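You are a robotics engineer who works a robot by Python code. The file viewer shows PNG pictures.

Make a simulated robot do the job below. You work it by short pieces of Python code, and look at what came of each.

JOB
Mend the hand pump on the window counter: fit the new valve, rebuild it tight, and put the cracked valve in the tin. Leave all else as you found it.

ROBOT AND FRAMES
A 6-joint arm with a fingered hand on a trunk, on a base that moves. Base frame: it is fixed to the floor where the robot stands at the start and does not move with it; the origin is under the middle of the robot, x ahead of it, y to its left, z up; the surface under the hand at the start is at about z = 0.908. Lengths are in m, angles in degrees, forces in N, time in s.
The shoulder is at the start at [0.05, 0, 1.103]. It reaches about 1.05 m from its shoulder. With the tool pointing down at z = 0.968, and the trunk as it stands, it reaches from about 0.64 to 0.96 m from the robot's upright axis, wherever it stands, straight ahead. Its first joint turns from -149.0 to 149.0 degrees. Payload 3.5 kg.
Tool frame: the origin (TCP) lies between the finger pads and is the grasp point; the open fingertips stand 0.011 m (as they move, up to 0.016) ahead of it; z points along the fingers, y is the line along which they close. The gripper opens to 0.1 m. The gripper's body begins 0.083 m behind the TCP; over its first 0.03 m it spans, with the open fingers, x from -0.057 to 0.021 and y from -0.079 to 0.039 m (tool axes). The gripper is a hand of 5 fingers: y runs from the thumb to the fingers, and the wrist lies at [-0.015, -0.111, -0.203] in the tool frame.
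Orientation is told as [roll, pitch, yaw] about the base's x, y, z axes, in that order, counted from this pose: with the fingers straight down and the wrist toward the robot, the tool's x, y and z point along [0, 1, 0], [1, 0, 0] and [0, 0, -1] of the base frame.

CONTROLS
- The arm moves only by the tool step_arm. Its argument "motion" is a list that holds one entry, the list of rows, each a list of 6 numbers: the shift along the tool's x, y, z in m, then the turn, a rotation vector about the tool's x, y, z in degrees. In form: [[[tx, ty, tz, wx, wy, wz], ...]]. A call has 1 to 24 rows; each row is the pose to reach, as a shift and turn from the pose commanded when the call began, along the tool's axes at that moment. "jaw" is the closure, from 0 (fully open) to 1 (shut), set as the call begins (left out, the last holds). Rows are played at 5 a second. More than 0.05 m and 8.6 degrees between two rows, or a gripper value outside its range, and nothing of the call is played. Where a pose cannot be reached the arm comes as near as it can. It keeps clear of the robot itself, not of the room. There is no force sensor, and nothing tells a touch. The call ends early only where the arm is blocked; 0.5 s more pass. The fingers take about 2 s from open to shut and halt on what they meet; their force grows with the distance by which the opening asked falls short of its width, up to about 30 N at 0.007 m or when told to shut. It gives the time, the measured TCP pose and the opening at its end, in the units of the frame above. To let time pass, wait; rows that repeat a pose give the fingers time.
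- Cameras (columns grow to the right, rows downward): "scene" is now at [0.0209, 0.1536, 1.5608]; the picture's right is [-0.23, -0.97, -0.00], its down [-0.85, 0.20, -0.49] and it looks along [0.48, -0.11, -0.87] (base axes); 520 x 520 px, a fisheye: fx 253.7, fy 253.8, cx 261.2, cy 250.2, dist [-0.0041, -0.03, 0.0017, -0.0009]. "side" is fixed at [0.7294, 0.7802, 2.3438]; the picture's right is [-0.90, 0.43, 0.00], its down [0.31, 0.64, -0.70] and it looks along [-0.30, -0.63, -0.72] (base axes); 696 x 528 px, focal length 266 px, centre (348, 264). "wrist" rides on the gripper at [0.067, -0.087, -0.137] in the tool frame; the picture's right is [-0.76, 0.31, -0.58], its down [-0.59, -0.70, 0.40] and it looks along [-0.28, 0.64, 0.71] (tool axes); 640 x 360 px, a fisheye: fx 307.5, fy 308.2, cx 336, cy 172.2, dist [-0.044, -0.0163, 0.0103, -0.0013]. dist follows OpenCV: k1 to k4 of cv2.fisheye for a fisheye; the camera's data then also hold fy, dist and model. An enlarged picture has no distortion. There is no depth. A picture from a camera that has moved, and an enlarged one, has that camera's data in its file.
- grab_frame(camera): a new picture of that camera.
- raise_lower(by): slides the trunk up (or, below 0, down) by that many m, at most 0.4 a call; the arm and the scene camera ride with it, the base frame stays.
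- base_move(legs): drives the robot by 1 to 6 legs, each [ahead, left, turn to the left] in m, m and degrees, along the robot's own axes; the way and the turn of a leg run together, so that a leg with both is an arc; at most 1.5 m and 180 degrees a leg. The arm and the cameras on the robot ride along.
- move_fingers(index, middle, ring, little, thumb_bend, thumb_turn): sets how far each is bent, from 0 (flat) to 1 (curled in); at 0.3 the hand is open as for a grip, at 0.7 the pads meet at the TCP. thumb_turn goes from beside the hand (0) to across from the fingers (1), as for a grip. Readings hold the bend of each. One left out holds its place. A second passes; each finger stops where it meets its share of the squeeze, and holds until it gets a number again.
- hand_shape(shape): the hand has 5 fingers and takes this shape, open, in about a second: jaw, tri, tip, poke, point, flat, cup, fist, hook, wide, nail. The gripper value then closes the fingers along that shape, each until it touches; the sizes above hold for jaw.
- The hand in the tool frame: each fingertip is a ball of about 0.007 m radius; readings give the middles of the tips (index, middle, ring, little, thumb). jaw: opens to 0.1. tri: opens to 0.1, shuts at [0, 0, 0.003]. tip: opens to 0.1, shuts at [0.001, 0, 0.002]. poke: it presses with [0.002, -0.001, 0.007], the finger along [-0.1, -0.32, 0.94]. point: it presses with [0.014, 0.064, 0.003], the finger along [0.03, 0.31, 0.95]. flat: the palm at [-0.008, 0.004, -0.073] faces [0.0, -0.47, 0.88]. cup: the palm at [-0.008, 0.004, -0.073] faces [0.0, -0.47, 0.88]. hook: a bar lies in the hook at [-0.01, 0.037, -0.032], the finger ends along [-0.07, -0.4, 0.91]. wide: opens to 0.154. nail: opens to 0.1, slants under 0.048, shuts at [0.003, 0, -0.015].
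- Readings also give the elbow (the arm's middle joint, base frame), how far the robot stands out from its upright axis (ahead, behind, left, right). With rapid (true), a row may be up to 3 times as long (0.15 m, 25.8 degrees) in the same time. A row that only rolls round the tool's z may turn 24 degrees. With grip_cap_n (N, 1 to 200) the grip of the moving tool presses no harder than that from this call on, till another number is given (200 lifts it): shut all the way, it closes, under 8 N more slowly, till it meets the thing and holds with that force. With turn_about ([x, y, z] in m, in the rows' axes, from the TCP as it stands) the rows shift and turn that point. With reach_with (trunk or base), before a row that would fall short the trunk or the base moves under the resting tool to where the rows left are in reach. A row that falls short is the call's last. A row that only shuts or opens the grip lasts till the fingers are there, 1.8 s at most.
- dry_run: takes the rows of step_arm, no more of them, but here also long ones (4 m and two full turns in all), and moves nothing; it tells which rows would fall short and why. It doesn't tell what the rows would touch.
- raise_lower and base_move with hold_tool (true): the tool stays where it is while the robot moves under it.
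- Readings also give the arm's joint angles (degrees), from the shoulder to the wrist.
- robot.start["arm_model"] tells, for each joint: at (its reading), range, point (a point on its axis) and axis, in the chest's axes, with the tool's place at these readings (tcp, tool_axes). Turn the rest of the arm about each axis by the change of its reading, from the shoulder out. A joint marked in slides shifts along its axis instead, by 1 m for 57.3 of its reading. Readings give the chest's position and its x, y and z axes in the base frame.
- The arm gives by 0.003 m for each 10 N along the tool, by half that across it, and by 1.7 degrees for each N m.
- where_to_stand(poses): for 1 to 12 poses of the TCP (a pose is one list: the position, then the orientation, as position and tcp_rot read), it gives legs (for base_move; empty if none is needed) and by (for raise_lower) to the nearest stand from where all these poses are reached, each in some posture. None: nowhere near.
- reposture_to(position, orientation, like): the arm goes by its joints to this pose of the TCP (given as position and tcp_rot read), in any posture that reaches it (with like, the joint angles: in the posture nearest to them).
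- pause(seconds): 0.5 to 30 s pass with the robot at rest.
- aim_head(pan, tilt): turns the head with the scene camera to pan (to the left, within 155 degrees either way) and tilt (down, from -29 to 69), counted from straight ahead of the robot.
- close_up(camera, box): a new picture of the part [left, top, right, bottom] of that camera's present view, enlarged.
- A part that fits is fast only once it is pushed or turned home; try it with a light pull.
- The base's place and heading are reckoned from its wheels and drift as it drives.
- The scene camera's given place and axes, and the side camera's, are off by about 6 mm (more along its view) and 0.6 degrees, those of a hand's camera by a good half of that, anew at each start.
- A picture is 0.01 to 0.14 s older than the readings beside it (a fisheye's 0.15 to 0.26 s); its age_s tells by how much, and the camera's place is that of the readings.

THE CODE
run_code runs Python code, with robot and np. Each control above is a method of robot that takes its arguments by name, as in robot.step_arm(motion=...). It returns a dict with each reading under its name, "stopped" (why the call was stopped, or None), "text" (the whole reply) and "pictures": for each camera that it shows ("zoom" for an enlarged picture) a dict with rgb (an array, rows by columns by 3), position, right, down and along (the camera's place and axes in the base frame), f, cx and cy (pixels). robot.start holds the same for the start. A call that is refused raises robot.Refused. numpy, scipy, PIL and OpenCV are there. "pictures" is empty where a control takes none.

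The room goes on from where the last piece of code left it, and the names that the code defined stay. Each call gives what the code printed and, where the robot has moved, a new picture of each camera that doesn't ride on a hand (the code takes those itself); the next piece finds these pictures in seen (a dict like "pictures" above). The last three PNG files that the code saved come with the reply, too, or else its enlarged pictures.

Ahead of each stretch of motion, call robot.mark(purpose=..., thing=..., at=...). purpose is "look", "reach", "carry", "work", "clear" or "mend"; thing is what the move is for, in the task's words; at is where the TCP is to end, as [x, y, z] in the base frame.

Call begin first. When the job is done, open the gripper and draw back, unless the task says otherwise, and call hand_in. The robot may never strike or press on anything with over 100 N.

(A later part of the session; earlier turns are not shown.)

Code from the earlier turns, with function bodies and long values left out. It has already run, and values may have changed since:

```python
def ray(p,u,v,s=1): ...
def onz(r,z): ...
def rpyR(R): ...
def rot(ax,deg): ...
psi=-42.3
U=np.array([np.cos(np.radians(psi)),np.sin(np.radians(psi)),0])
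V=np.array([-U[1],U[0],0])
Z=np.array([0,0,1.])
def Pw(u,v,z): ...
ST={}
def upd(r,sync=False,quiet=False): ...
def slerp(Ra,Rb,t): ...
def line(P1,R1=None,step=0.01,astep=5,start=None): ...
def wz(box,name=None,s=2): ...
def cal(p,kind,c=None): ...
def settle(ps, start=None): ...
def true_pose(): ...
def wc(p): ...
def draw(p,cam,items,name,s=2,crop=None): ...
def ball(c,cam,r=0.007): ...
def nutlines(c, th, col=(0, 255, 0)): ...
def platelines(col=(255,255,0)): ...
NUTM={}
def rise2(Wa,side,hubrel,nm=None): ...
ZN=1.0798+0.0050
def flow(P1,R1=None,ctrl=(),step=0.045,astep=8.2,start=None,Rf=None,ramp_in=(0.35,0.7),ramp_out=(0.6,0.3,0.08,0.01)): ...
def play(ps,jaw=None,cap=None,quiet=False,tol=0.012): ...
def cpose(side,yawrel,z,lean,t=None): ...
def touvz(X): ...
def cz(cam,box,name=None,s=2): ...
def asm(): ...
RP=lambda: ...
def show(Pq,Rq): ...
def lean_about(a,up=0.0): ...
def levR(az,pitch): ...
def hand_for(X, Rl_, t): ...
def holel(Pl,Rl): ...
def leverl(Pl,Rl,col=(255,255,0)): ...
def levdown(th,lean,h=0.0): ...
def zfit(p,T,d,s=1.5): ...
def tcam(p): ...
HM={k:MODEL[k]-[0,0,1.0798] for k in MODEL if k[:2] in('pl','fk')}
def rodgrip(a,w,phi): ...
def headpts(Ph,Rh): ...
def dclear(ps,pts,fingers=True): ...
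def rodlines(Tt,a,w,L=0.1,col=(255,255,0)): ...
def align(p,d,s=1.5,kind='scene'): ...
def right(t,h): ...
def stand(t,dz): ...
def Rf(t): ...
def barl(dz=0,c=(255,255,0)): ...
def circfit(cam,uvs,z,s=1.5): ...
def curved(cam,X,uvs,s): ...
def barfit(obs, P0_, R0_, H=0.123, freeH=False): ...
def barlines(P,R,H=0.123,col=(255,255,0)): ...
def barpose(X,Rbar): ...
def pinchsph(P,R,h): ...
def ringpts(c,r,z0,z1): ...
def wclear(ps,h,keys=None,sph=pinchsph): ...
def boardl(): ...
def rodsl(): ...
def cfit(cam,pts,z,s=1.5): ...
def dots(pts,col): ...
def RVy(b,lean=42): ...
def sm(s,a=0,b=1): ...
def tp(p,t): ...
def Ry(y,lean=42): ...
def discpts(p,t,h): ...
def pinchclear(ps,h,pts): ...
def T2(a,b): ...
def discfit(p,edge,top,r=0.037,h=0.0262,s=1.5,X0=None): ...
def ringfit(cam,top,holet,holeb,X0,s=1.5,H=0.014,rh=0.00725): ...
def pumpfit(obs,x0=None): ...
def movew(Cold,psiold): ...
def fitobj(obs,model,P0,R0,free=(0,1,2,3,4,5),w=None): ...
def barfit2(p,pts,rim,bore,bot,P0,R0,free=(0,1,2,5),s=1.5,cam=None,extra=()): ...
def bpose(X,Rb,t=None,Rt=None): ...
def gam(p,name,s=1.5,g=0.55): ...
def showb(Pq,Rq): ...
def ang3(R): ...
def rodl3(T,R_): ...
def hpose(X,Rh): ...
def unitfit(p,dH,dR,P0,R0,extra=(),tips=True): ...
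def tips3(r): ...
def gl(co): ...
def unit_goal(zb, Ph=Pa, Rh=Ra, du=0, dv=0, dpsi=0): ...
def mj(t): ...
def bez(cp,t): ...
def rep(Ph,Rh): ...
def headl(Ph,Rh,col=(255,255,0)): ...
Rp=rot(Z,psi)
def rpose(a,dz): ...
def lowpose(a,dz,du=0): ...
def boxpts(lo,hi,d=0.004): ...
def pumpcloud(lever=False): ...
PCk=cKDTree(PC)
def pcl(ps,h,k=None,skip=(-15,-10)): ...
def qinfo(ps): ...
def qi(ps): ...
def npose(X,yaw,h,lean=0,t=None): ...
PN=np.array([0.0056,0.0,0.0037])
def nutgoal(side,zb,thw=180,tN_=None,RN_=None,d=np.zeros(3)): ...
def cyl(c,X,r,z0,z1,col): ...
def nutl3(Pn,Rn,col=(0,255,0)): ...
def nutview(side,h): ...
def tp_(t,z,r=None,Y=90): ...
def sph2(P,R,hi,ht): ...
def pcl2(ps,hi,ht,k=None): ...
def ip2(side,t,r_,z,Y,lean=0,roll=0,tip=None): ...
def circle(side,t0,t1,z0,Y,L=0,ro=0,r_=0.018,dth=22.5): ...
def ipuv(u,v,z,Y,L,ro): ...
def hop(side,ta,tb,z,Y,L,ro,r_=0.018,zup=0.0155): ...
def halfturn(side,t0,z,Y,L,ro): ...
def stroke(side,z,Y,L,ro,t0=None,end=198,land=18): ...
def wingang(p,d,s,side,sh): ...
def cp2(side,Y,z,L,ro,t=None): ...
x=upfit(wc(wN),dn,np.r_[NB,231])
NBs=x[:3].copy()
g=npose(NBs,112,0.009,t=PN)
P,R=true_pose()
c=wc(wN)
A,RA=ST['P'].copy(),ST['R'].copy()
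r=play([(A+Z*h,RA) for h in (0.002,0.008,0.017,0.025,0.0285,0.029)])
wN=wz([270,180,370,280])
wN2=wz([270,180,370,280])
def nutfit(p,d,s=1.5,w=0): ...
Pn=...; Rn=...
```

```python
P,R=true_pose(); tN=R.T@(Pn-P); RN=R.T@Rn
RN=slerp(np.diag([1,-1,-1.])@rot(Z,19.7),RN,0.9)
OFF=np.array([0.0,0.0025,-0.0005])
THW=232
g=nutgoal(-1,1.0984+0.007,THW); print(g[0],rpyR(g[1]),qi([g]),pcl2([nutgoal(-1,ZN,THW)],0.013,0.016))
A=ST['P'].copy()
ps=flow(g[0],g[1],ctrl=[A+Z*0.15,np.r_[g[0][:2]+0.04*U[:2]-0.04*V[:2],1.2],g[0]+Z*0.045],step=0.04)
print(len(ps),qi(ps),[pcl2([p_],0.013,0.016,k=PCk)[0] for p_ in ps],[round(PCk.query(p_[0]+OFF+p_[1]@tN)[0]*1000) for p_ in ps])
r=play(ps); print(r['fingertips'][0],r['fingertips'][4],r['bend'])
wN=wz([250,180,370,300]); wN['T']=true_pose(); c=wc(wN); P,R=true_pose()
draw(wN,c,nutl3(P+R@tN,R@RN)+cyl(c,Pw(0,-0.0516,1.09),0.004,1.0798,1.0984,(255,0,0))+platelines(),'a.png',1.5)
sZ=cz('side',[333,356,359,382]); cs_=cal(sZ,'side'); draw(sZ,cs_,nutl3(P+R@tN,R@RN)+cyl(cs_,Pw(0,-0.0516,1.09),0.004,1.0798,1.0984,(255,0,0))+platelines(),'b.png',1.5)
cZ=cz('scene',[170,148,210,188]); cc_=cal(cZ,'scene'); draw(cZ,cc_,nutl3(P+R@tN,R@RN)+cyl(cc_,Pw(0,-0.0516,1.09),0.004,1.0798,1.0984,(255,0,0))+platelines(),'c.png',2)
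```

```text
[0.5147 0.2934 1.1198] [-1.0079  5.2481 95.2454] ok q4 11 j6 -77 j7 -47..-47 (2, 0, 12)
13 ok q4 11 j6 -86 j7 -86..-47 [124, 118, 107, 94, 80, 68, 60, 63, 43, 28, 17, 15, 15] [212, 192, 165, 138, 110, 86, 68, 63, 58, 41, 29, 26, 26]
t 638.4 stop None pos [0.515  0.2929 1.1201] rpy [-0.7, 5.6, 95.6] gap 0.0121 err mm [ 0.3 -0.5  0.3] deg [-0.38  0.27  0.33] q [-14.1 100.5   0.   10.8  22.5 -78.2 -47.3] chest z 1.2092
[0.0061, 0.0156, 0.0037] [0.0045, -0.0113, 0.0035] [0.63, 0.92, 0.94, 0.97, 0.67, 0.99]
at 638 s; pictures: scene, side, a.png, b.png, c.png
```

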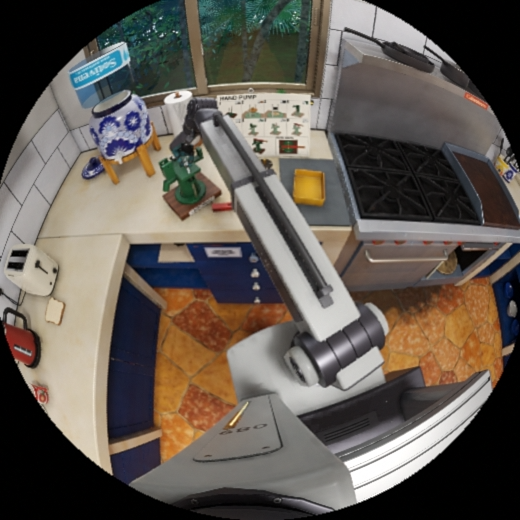

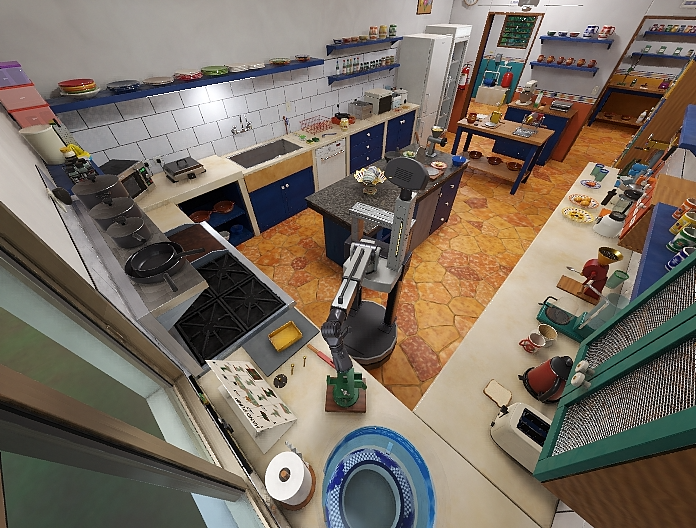

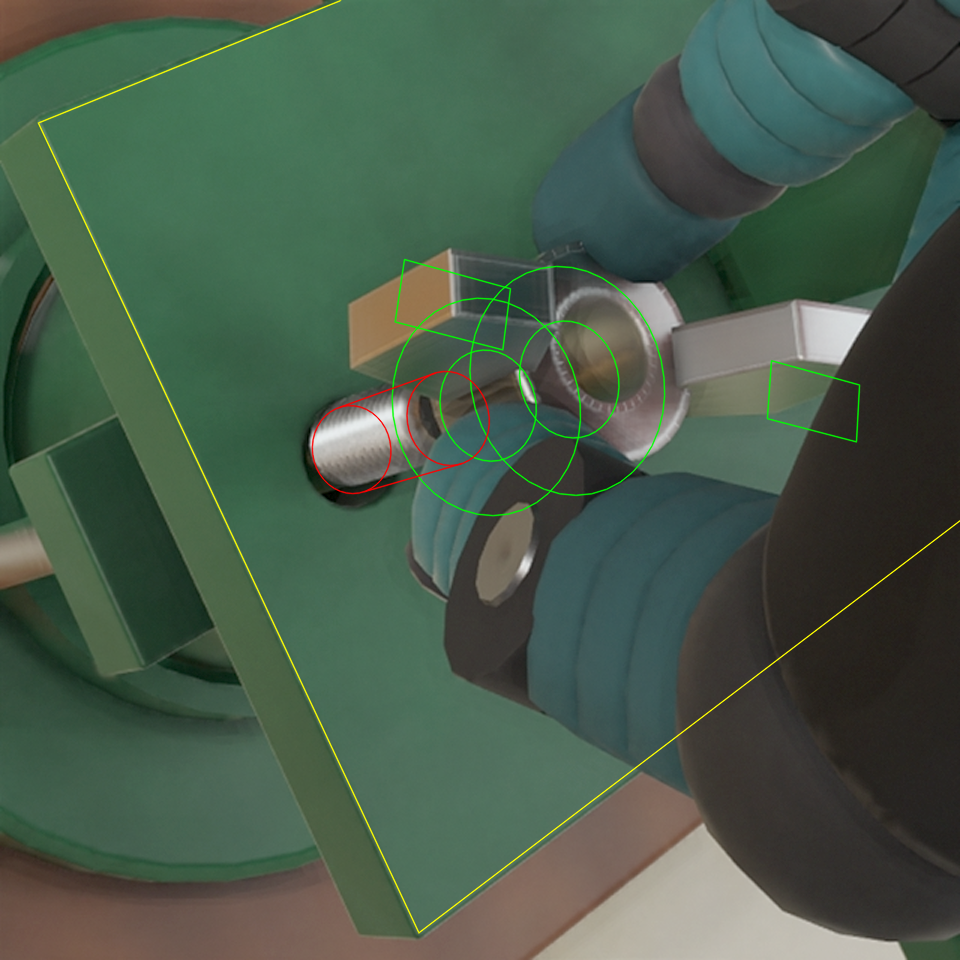

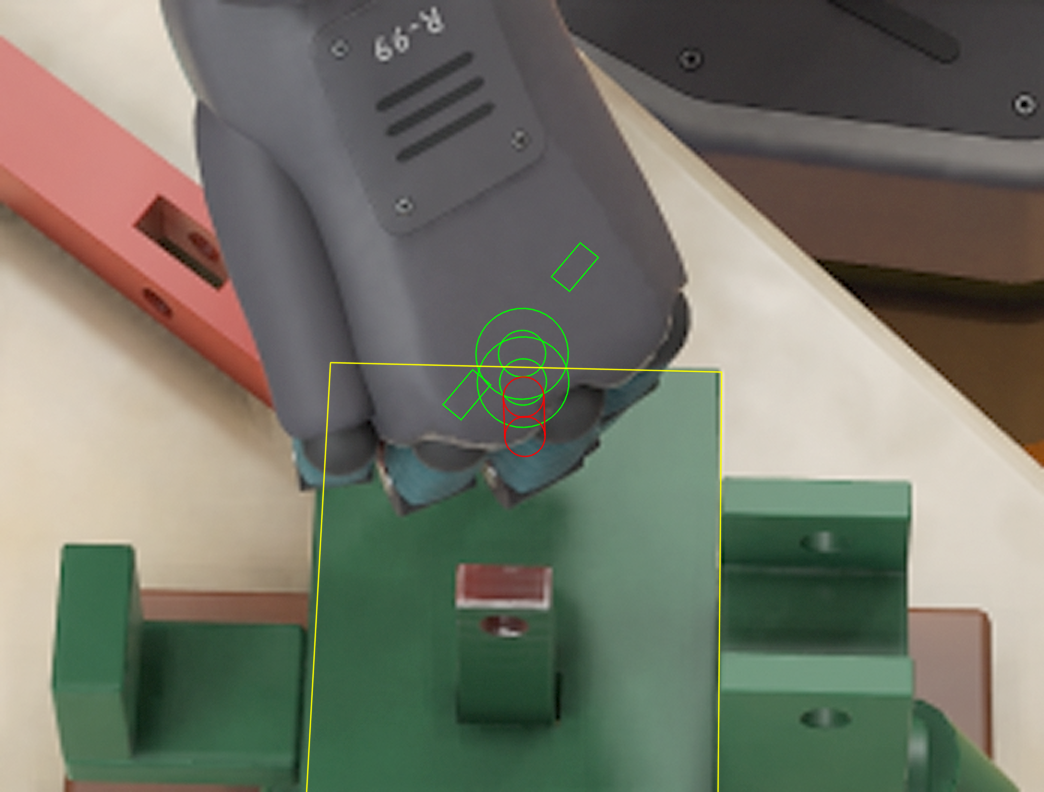

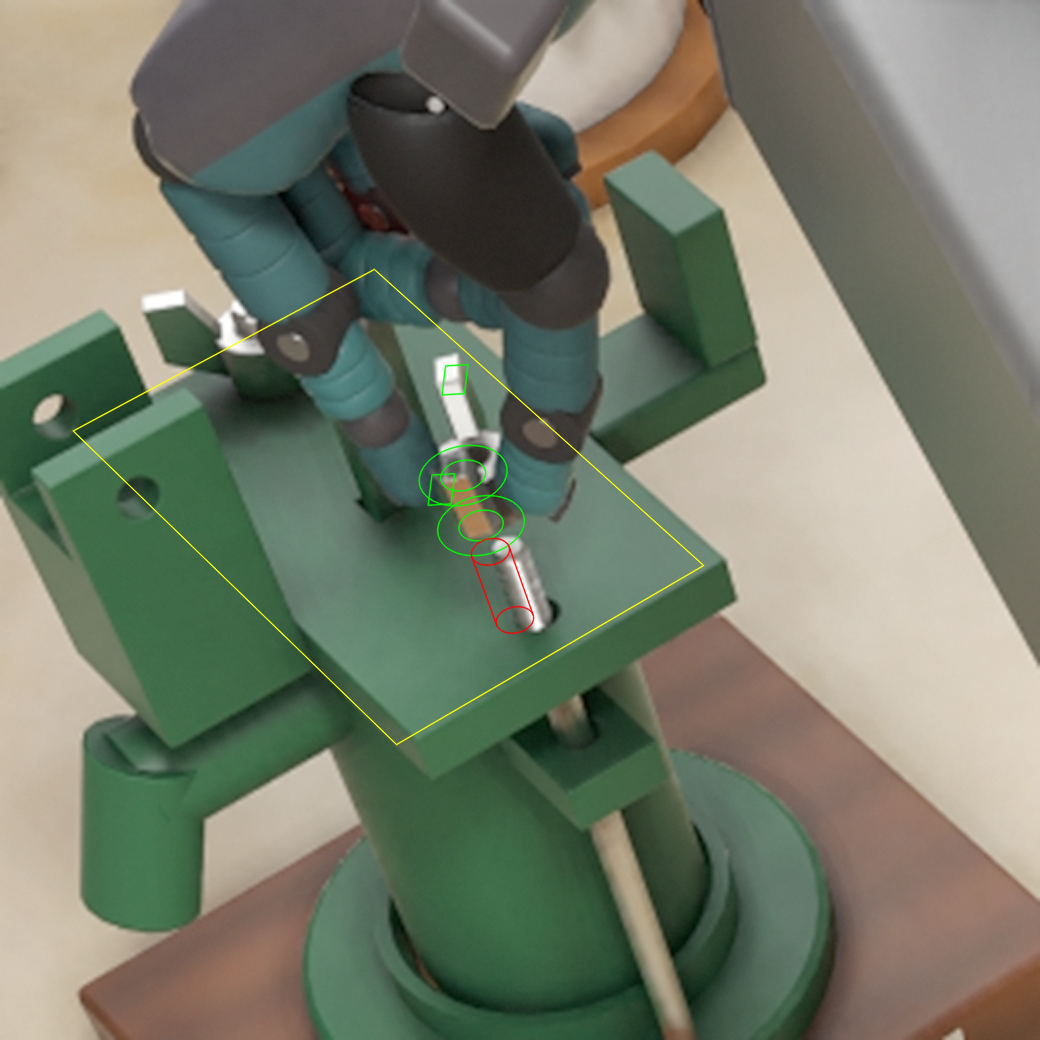

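```python
wN2=wz([280,195,360,275]); wN2['T']=true_pose(); gam(wN2,'a.png',g=0.7)
Pn,Rn=nutfit(wN,{'aol':(452,316),'aor':(450,250),'ail':(553,326),'air':(552,262),'all':(351,369),'alr':(349,303),'hub':(600,350),'bil':(795,300),'bir':(799,361)},w=28)
print(touvz(Pn),np.degrees([Rn[:,2]@U,Rn[:,2]@V]))
draw(wN2,wc(wN2),nutl3(Pn,Rn)+cyl(wc(wN2),Pw(0,-0.0516,1.09),0.004,1.0798,1.0984,(255,0,0)),'b.png',1.5)
wW=wz([200,60,420,330]); wW['T']=true_pose(); gam(wW,'c.png',g=0.7)
```

```text
rms 2.02 max 4.3
nut bottom in tool mm [ 4.4  2.3 13.7] axis in tool [-2.   0.7] wing vs x -27.8
[[-0.0002 -0.0489  1.1053]] [-2.5327  5.6866]
at 638 s; pictures: a.png, b.png, c.png
```

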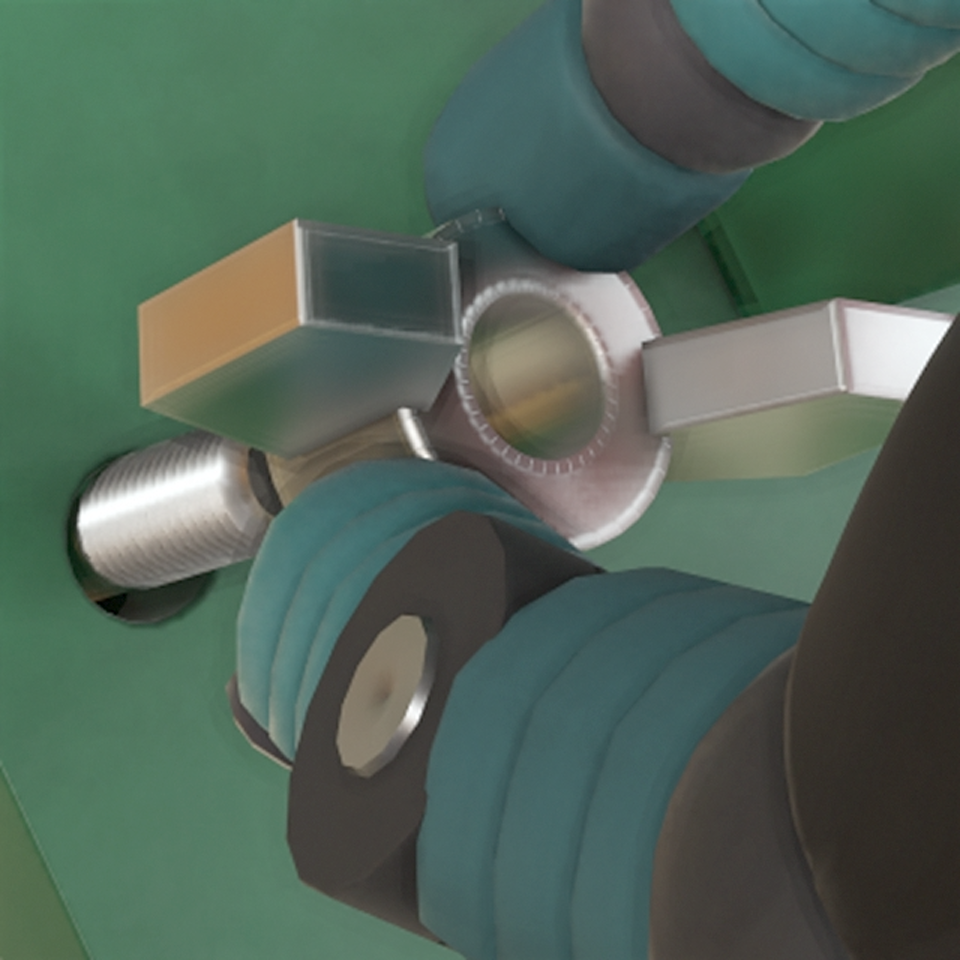

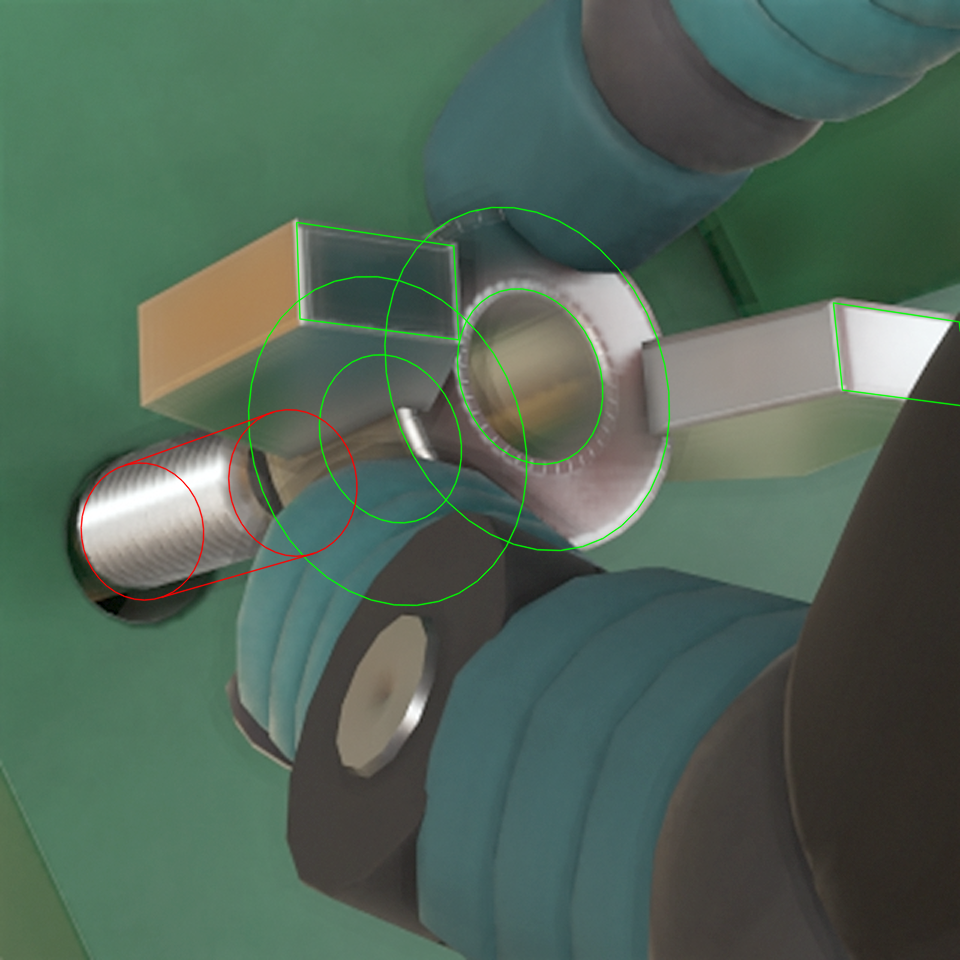

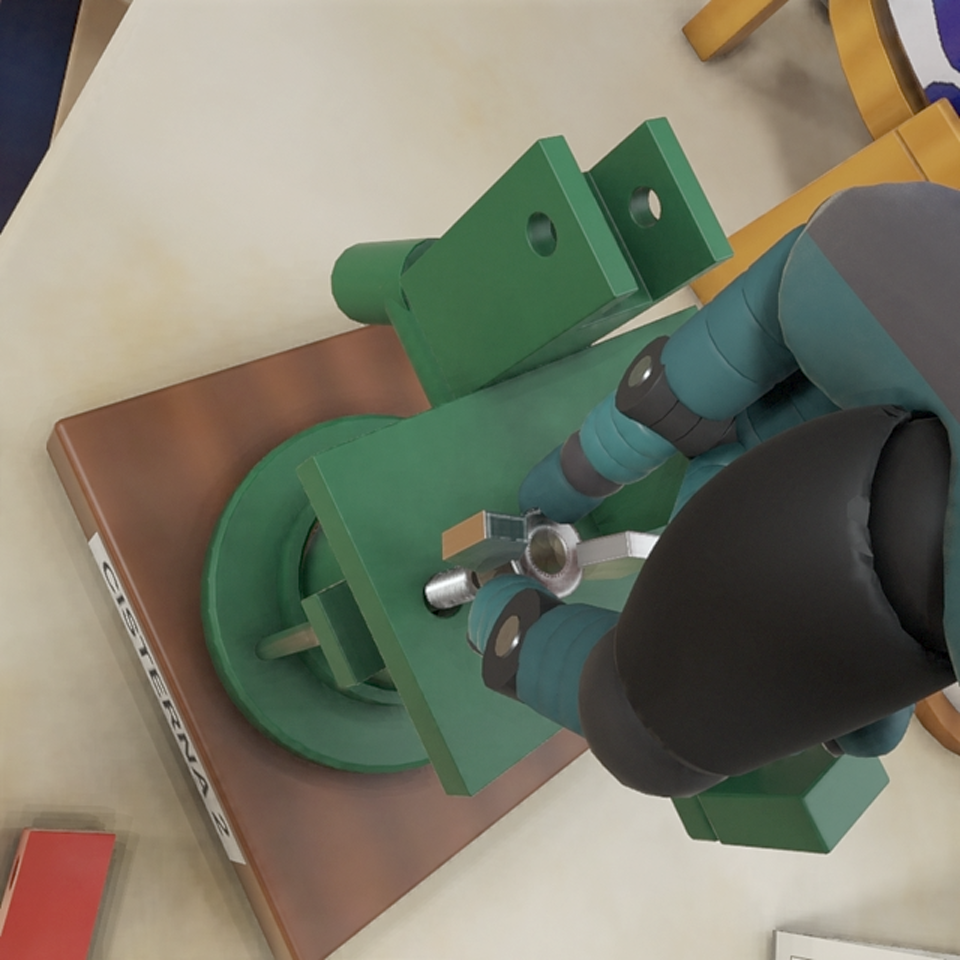

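```python
dW={'pl_pn':(314,457),'pl_hn':(470,795),'fk_pn':(539,139),'fk_pni':(563,136),'fk_hn':(615,298),'fk_hni':(637,290),'fk_pfi':(645,120),'fk_pf':(667,117),'fk_hfi':(716,263),'fk_hf':(732,256),'pl_pf':(695,306)}
Ph,Rh=fitobj([(wc(wW),dW,1.5),(wc(wN),{'pl_pn':(38,120),'pl_hn':(420,937)},1.5)],HM,Pw(0,0,1.0798),Rp,free=(0,1,2,5)); print(touvz(Ph),ang3(Rh))
dz=Ph[2]-1.0798
rt=onz(ray(wc(wN2),298,474,1.5),1.0984+dz); rb=onz(ray(wc(wN2),137,521,1.5),1.0798+dz); print(touvz(rt),touvz(rb), touvz(Ph+Rh@HM['hole_n']))
P,R=true_pose(); tN=R.T@(Pn-P); RN=R.T@Rn
for thw in (232,240,225,215):
    g=nutgoal(-1,ZN,thw); print(thw,rpyR(g[1]),pcl2([g],0.0156,0.012))
```

```text
rms 1.69 max 3.6
[[ 0.0002 -0.0002  1.0801]] (np.float64(-26.96), array([0., 0.]))
[[-0.0003 -0.0513  1.0987]] [[-0.0007 -0.0518  1.0801]] [[ 0.0001 -0.0518  1.0801]]
232 [-1.8663 -0.9078 87.2868] (15, 0, 12)
240 [-1.8919 -0.9268 95.2872] (11, 0, 12)
225 [-1.8463 -0.8884 80.2866] (16, 0, 2)
215 [-1.8222 -0.8569 70.2863] (14, 0, 2)
at 638 s; pictures: none, as the robot has not moved
```

```python
OFF=OFF-(-U*0.0004+V*0.0002+Z*0.0003)
THW=238
g=nutgoal(-1,1.0984+0.0025,THW)
A,RA=ST['P'].copy(),ST['R'].copy()
r=play([(A+(g[0]-A)*s_,slerp(RA,g[1],s_)) for s_ in (0.2,0.55,0.85,0.98,1,1)]); print(r['fingertips'][0],r['fingertips'][4],r['bend'])
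wN2=wz([280,195,360,275]); wN2['T']=true_pose(); c=wc(wN2); P,R=true_pose()
draw(wN2,c,nutl3(P+R@tN,R@RN)+cyl(c,Pw(0,-0.0516,1.09),0.004,1.0798,1.0984,(255,0,0))+platelines(),'a.png',1.5)
cZ=cz('scene',[176,155,200,179]); gam(cZ,'b.png',1.5,g=0.8)
```

```text
t 639.7 stop None pos [0.5124 0.2901 1.1156] rpy [-2.0, -0.8, 93.5] gap 0.0121 err mm [-0.8  0.4  0.1] deg [-0.12 -0.12  0.21] q [-13.1  99.6   0.    9.2  26.2 -72.  -48.4] chest z 1.2092
[0.0061, 0.0156, 0.0037] [0.0045, -0.0113, 0.0035] [0.63, 0.92, 0.94, 0.97, 0.67, 0.99]
at 640 s; pictures: scene, side, a.png, b.png
```

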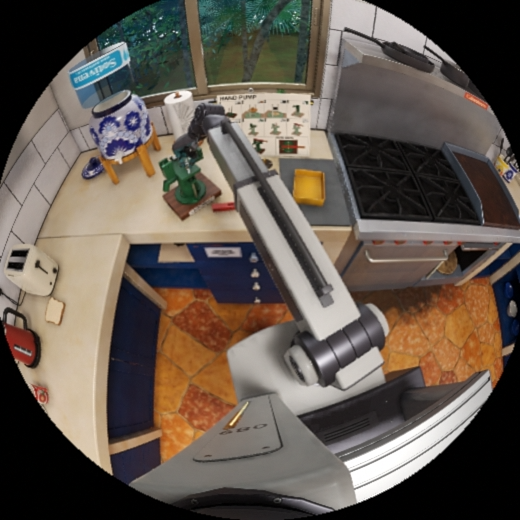

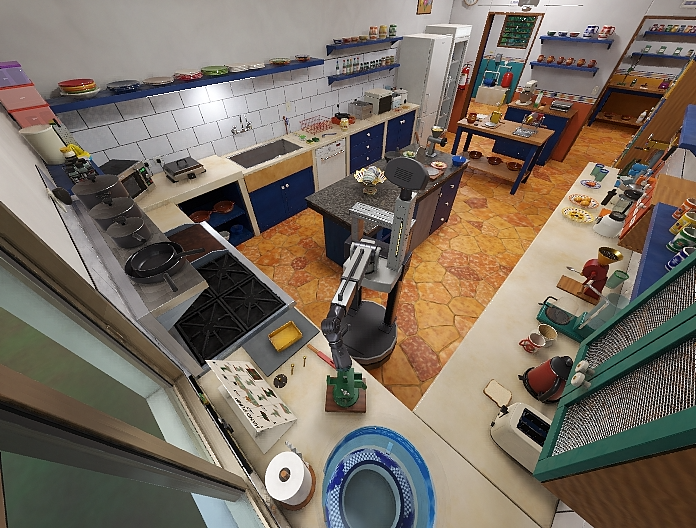

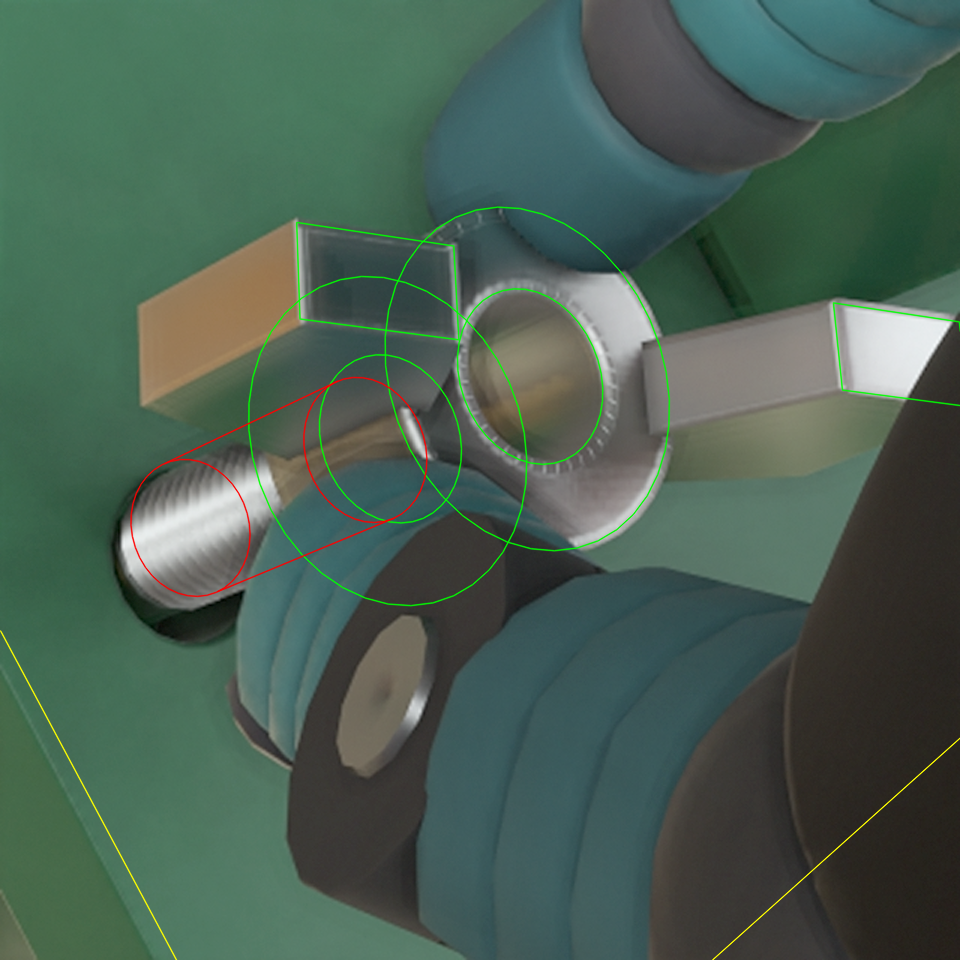

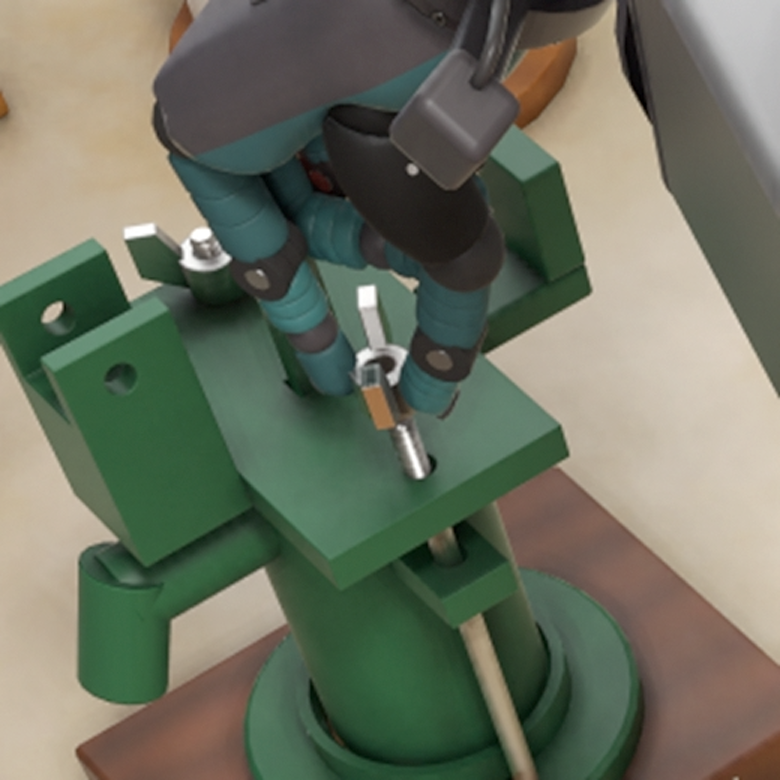

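```python
rb=onz(ray(c,182,539,1.5),1.0798); d_=rb-Pw(0,-0.0516,1.0798); print(touvz(rb))
OFF=OFF-d_
ps=[nutgoal(-1,z,THW) for z in (1.1006,1.0995,1.0980,1.0960,1.0940,1.0920,1.0910,1.0908)]
robot.mark(purpose='carry',thing='second wing nut onto the near tie rod',at=[float(v) for v in ps[-1][0]])
r=play(ps); print(r['fingertips'][0],r['fingertips'][4],r['bend'])
wN2=wz([280,195,360,275]); wN2['T']=true_pose(); c=wc(wN2); P,R=true_pose()
draw(wN2,c,nutl3(P+R@tN,R@RN)+cyl(c,Pw(0,-0.0516,1.09),0.004,1.0798,1.0984,(255,0,0))+platelines(),'a.png',1.5)
cZ=cz('scene',[176,155,200,179]); gam(cZ,'b.png',1.5,g=0.8)
```

```text
[[ 0.0003 -0.0525  1.0798]]
t 641.4 stop None pos [0.5117 0.2897 1.1043] rpy [-2.0, -0.8, 93.5] gap 0.0122 err mm [-1.4  1.  -1.1] deg [-0.12 -0.12  0.21] q [-13.   98.8   0.    9.1  26.4 -71.3 -48.9] chest z 1.21
[0.0056, 0.0158, 0.0042] [0.0045, -0.0113, 0.0035] [0.62, 0.92, 0.94, 0.97, 0.67, 0.99]
at 641 s; pictures: scene, side, a.png, b.png
```

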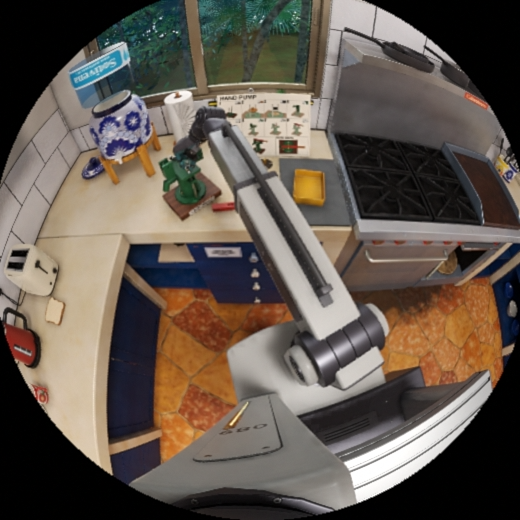

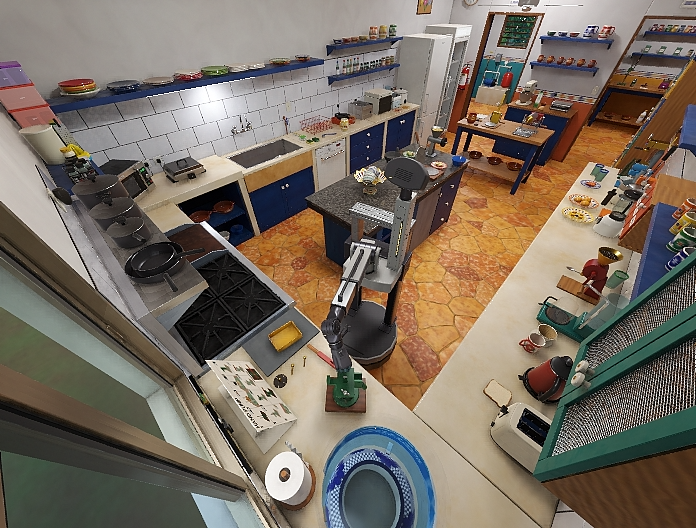

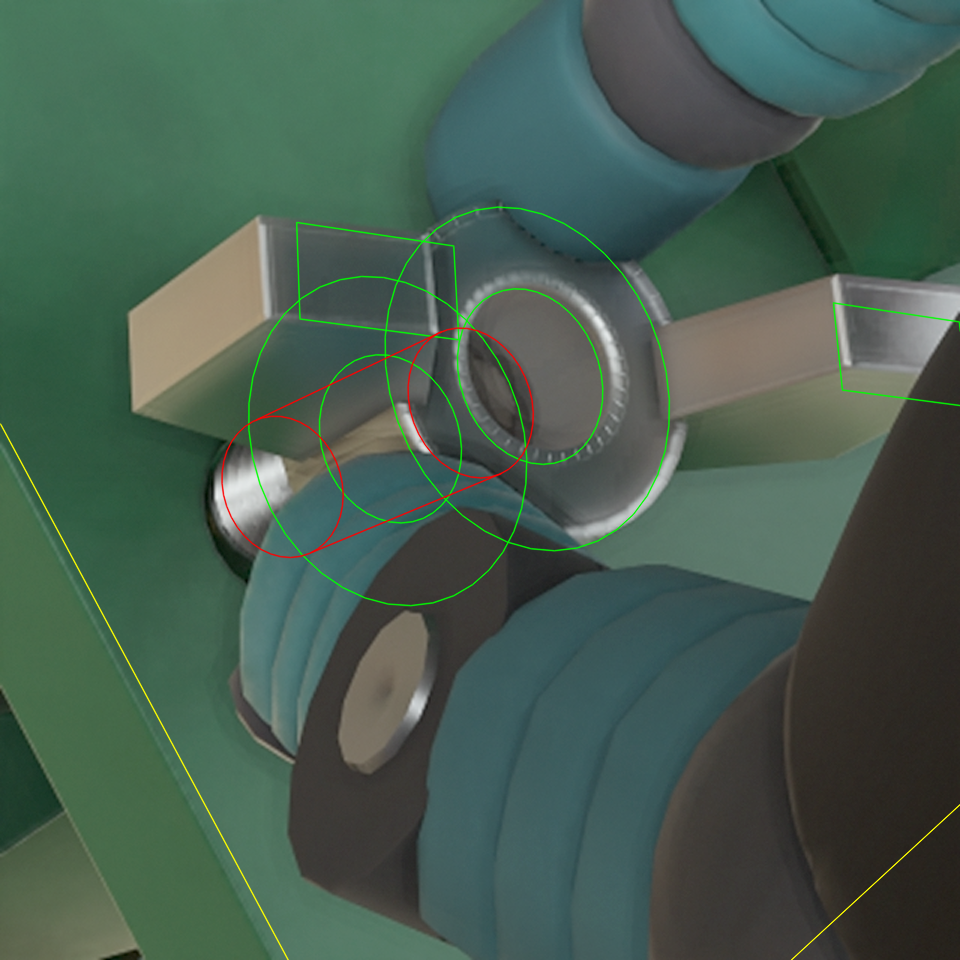

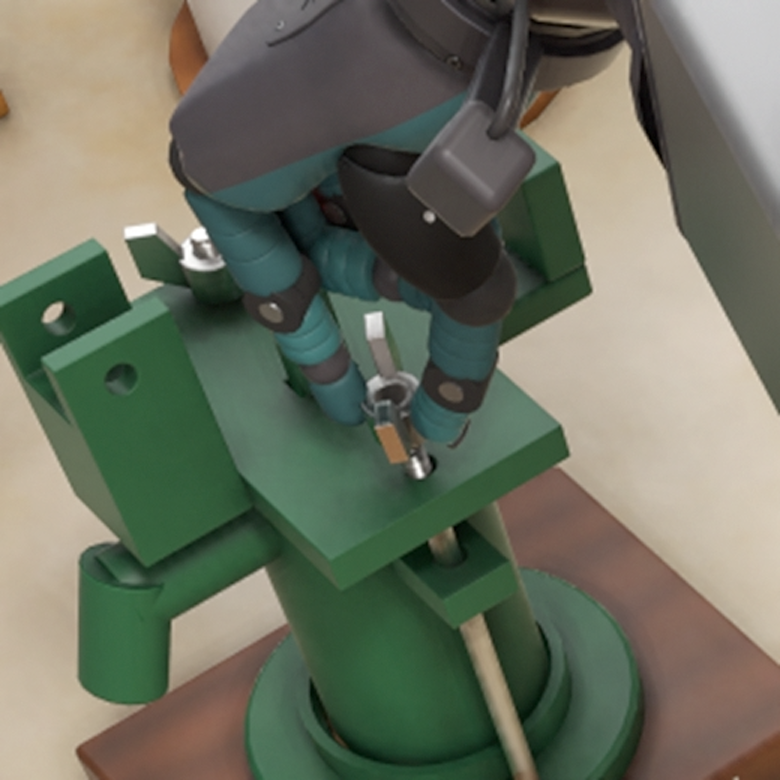

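```python
print(pcl2([(ST['P'],ST['R'])],0.030,0.026),pcl2([(ST['P'],ST['R'])],0.036,0.026))
r=upd(robot.move_fingers(index=0.56,thumb_bend=0.54)); print(r['fingertips'][0],r['fingertips'][4],r['bend'])
Wa,c=nutview(-1,0.018); sh=rise2(Wa,-1,-0.0006,'a.png')
wW=wz([250,170,390,310]); wW['T']=true_pose(); P,R=true_pose(); c=wc(wW)
draw(wW,c,nutlines(Pw(0,-0.0516,ZN)+sh,psi+58)+platelines()+[(ball(P+R@t,c),(255,0,255)) for t in wW['tips'][[0,4]]],'b.png',1.5)
```

```text
(8, 0, 2) (5, 0, 2)
t 642.4 stop None pos [0.5118 0.2894 1.1041] rpy [-2.0, -0.8, 93.5] gap 0.0425 err mm [-1.3  0.7 -1.3] deg [-0.12 -0.12  0.21] q [-13.   98.8   0.    9.1  26.4 -71.3 -48.9] chest z 1.21
[0.0053, 0.0282, 0.0046] [0.0071, -0.0288, 0.0028] [0.51, 0.92, 0.94, 0.97, 0.54, 0.96]
rod seen off by [-0.2  0.2  0. ] hub rel rod, off-axis (np.float64(-0.33), 0.01) radii 2.96 8.93
at 642 s; pictures: scene, side, a.png, b.png
```

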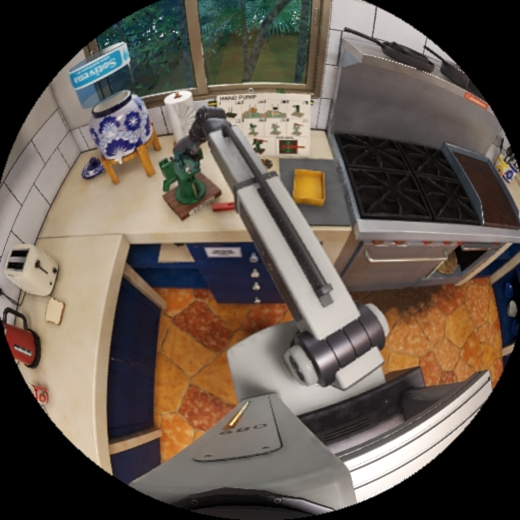

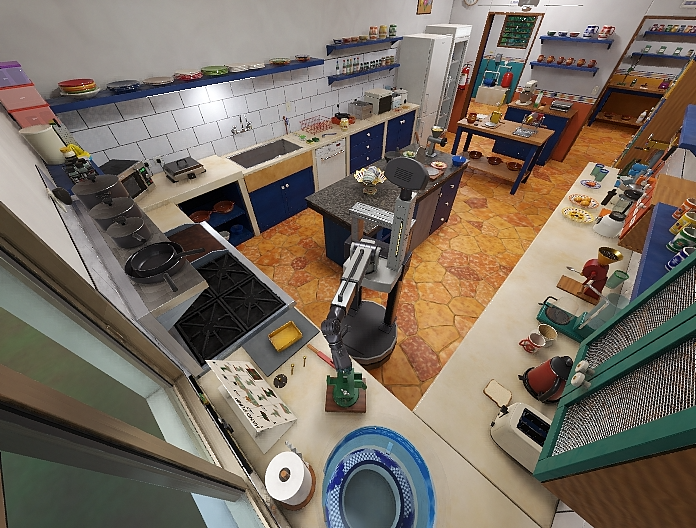

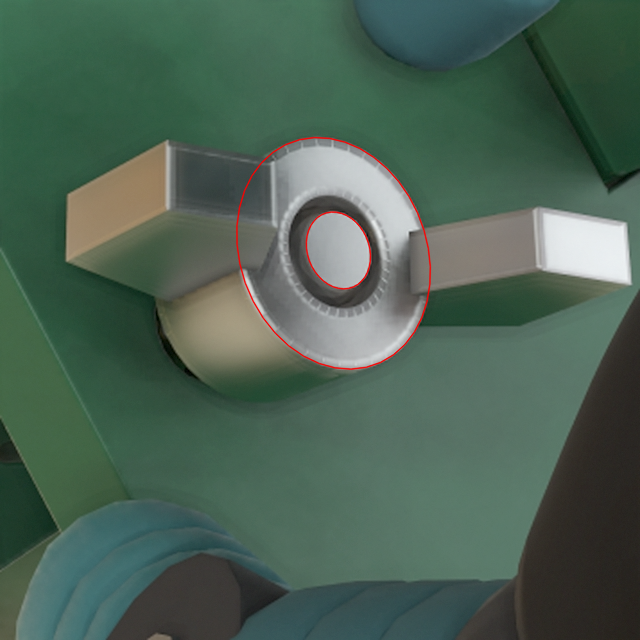

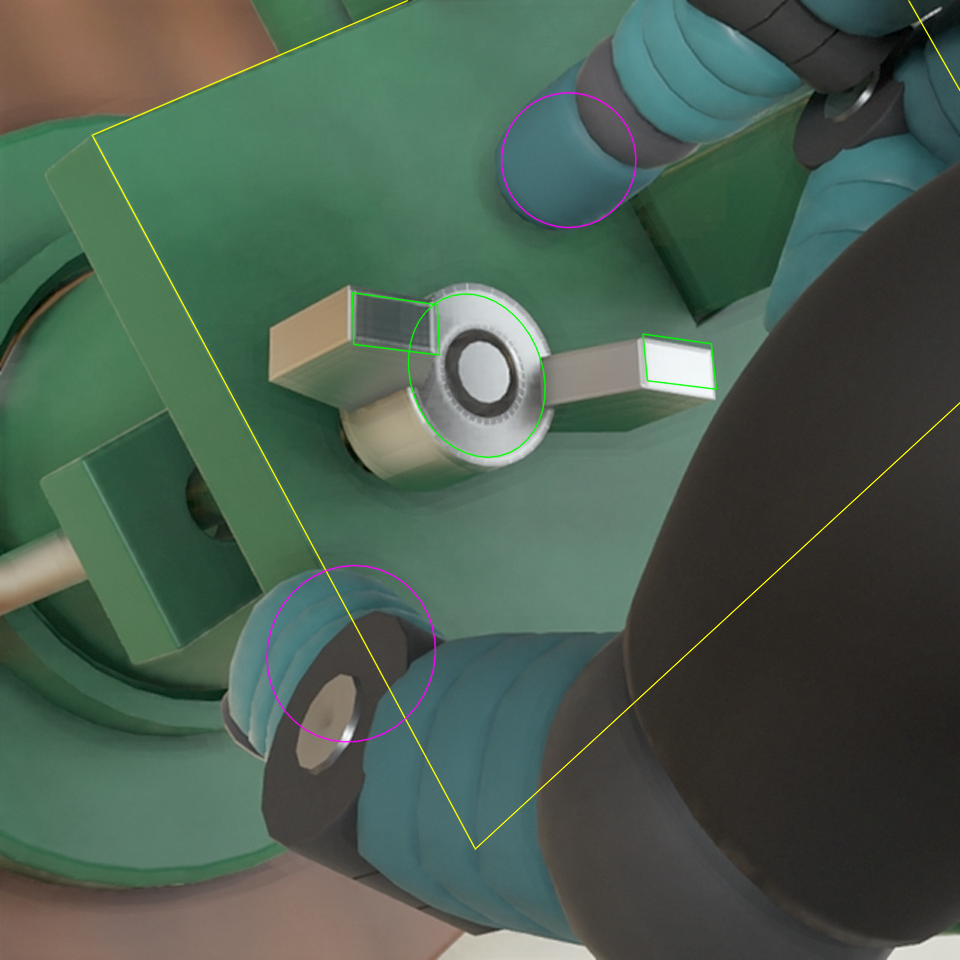

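```python
YN,LN,RNn=132,-4,0
TI=np.array([0.0060,0.0295,0.0042])
def run_strokes(n,rise_,first=False):
    global TI
    for i in range(n):
        z=1.0983+rise_
        if first and i==0:
            ps=[ip2(-1,118,0.022,z-0.001,124,-3,0),ip2(-1,110,0.019,z,129,-4,0)]+circle(-1,110,YN-194,z,YN,LN,RNn,dth=26)+[ip2(-1,YN-194,0.018,z+0.001,YN,LN,RNn)]+hop(-1,YN-194,YN+18,z-0.0006,YN,LN,RNn)
        else: ps=stroke(-1,z,YN,LN,RNn,end=194)
        ps+=[ip2(-1,YN+16,0.018,z-0.0006,YN,LN,RNn)]
        cl=pcl2(ps,TI[1],0.0288)
        assert cl[0]>=3,cl
        r=play(ps,quiet=True); t=np.array(r['fingertips'][0]); rise_-=0.000625
        print('clr',cl[0],'tip',(t*1000).round(1),np.round(np.array(r['fingertips'][4])*1000,1),'expect',round(rise_*1000-5.35,2),end=' ')
        Wa,c=nutview(-1,0.013+rise_); s_=rise2(Wa,-1,rise_-0.00535,'a.png')
        if np.linalg.norm(s_)>0.0027 or not 0.024<t[1]<0.039: print('halt'); break
        TI=TI*0.2+t*0.8
    return rise_
robot.mark(purpose='work',thing='near wing nut',at=[float(v) for v in ip2(-1,YN+16,0.018,1.1,YN,LN,RNn)[0]])
rs=run_strokes(3,0.005,first=True)
wW=wz([250,160,400,310]); wW['T']=true_pose(); draw(wW,wc(wW),nutlines(Pw(0,-0.0516,1.0798+rs),psi+90)+platelines(),'b.png',1.5)
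```

```text
clr 13 tip [ 6.1 29.1  5.2] [  6.2 -28.1   3.4] expect -0.97 rod seen off by [ 0.8 -1.   0. ] hub rel rod, off-axis (np.float64(-0.86), 0.02) radii 2.93 8.87
clr 13 tip [ 5.1 31.3  3.9] [  6.2 -28.1   3.4] expect -1.6 rod seen off by [-0.2  0.4  0. ] hub rel rod, off-axis (np.float64(-1.48), 0.03) radii 2.95 8.93
clr 13 tip [ 5.1 31.3  3.9] [  6.2 -28.1   3.4] expect -2.22 rod seen off by [ 0.6 -1.4  0. ] hub rel rod, off-axis (np.float64(-2.07), 0.03) radii 2.9 8.8
at 653 s; pictures: scene, side, a.png, b.png
```

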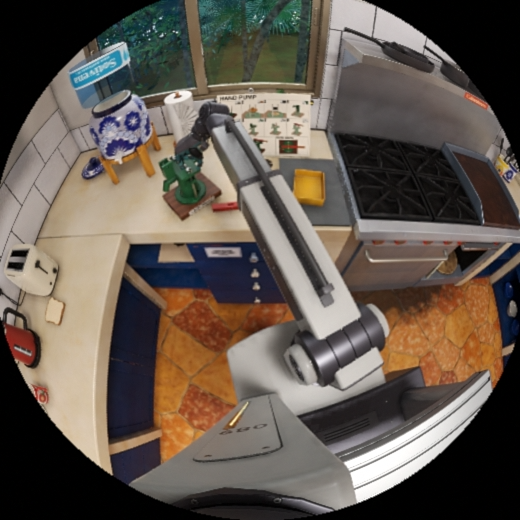

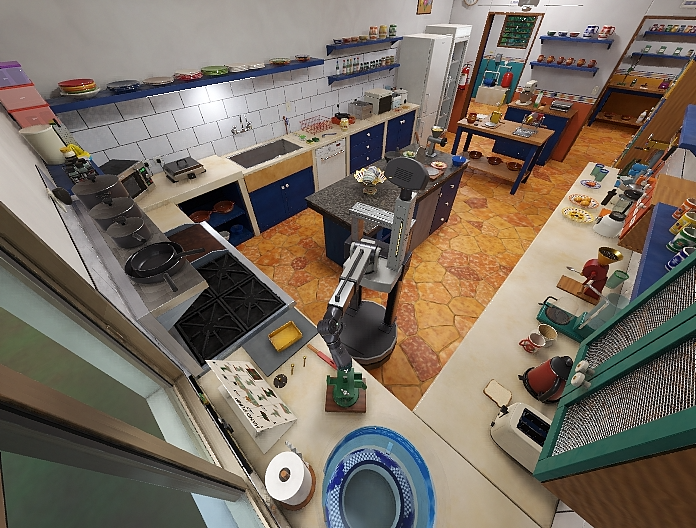

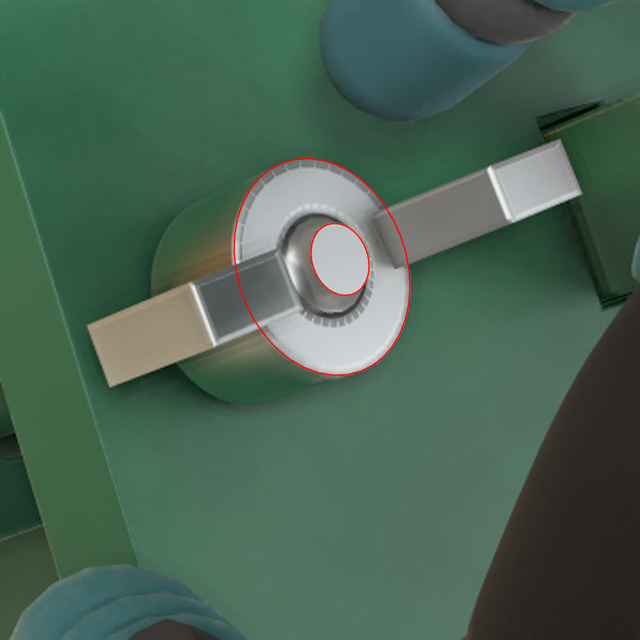

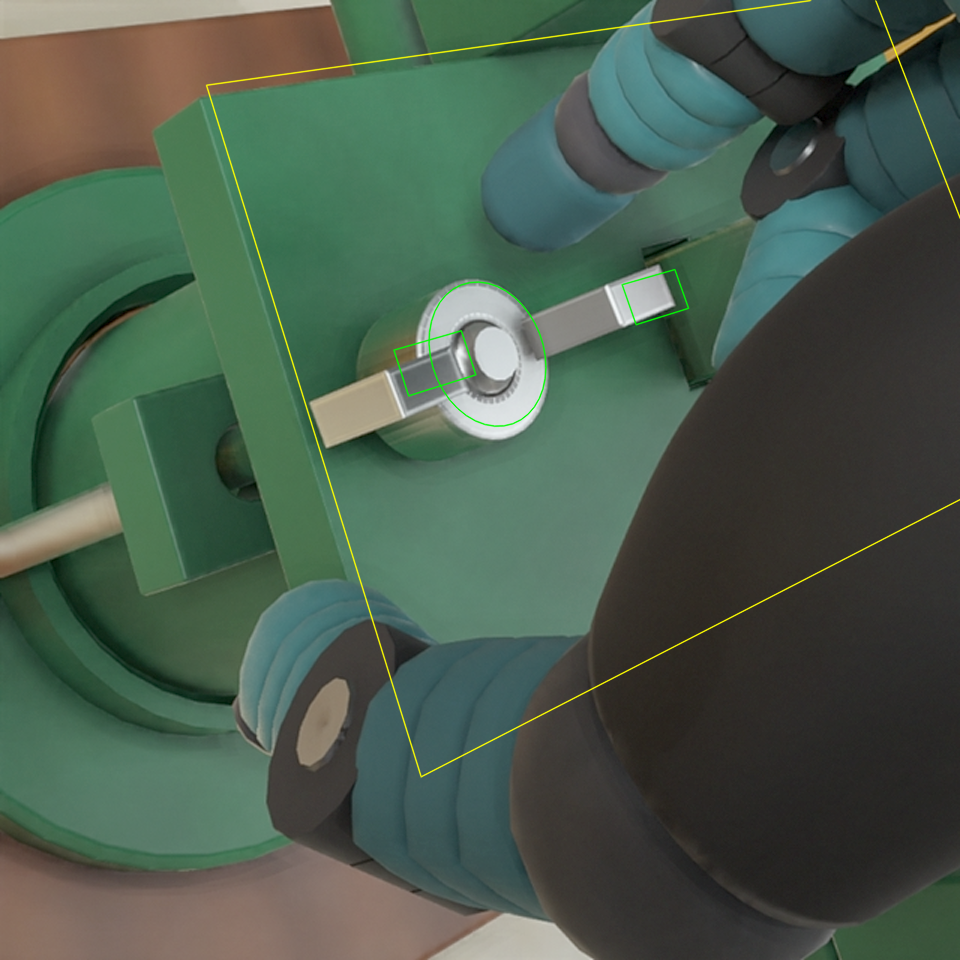

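```python
rs=run_strokes(4,0.00326)
wW=wz([250,160,400,310]); wW['T']=true_pose(); draw(wW,wc(wW),nutlines(Pw(0,-0.0516,1.0798+rs),psi+97)+platelines(),'b.png',1.5)
```

```text
clr 13 tip [ 5.1 31.3  3.9] [  6.2 -28.1   3.4] expect -2.71 rod seen off by [ 0.8 -0.8  0. ] hub rel rod, off-axis (np.float64(-2.72), 0.01) radii 2.93 8.89
clr 13 tip [ 3.8 31.4  4.2] [  6.2 -28.1   3.4] expect -3.34 rod seen off by [ 0.2 -0.8  0. ] hub rel rod, off-axis (np.float64(-3.32), 0.02) radii 2.94 8.92
clr 13 tip [ 3.8 31.4  4.2] [  6.2 -28.1   3.4] expect -3.96 rod seen off by [ 0.8 -0.6  0. ] hub rel rod, off-axis (np.float64(-3.94), 0.0) radii 2.93 8.88
clr 13 tip [ 4.4 30.   4.4] [  6.2 -28.1   3.4] expect -4.59 rod seen off by [ 0.6 -1.   0. ] hub rel rod, off-axis (np.float64(-4.55), 0.01) radii 2.92 8.89
at 667 s; pictures: scene, side, a.png, b.png
```

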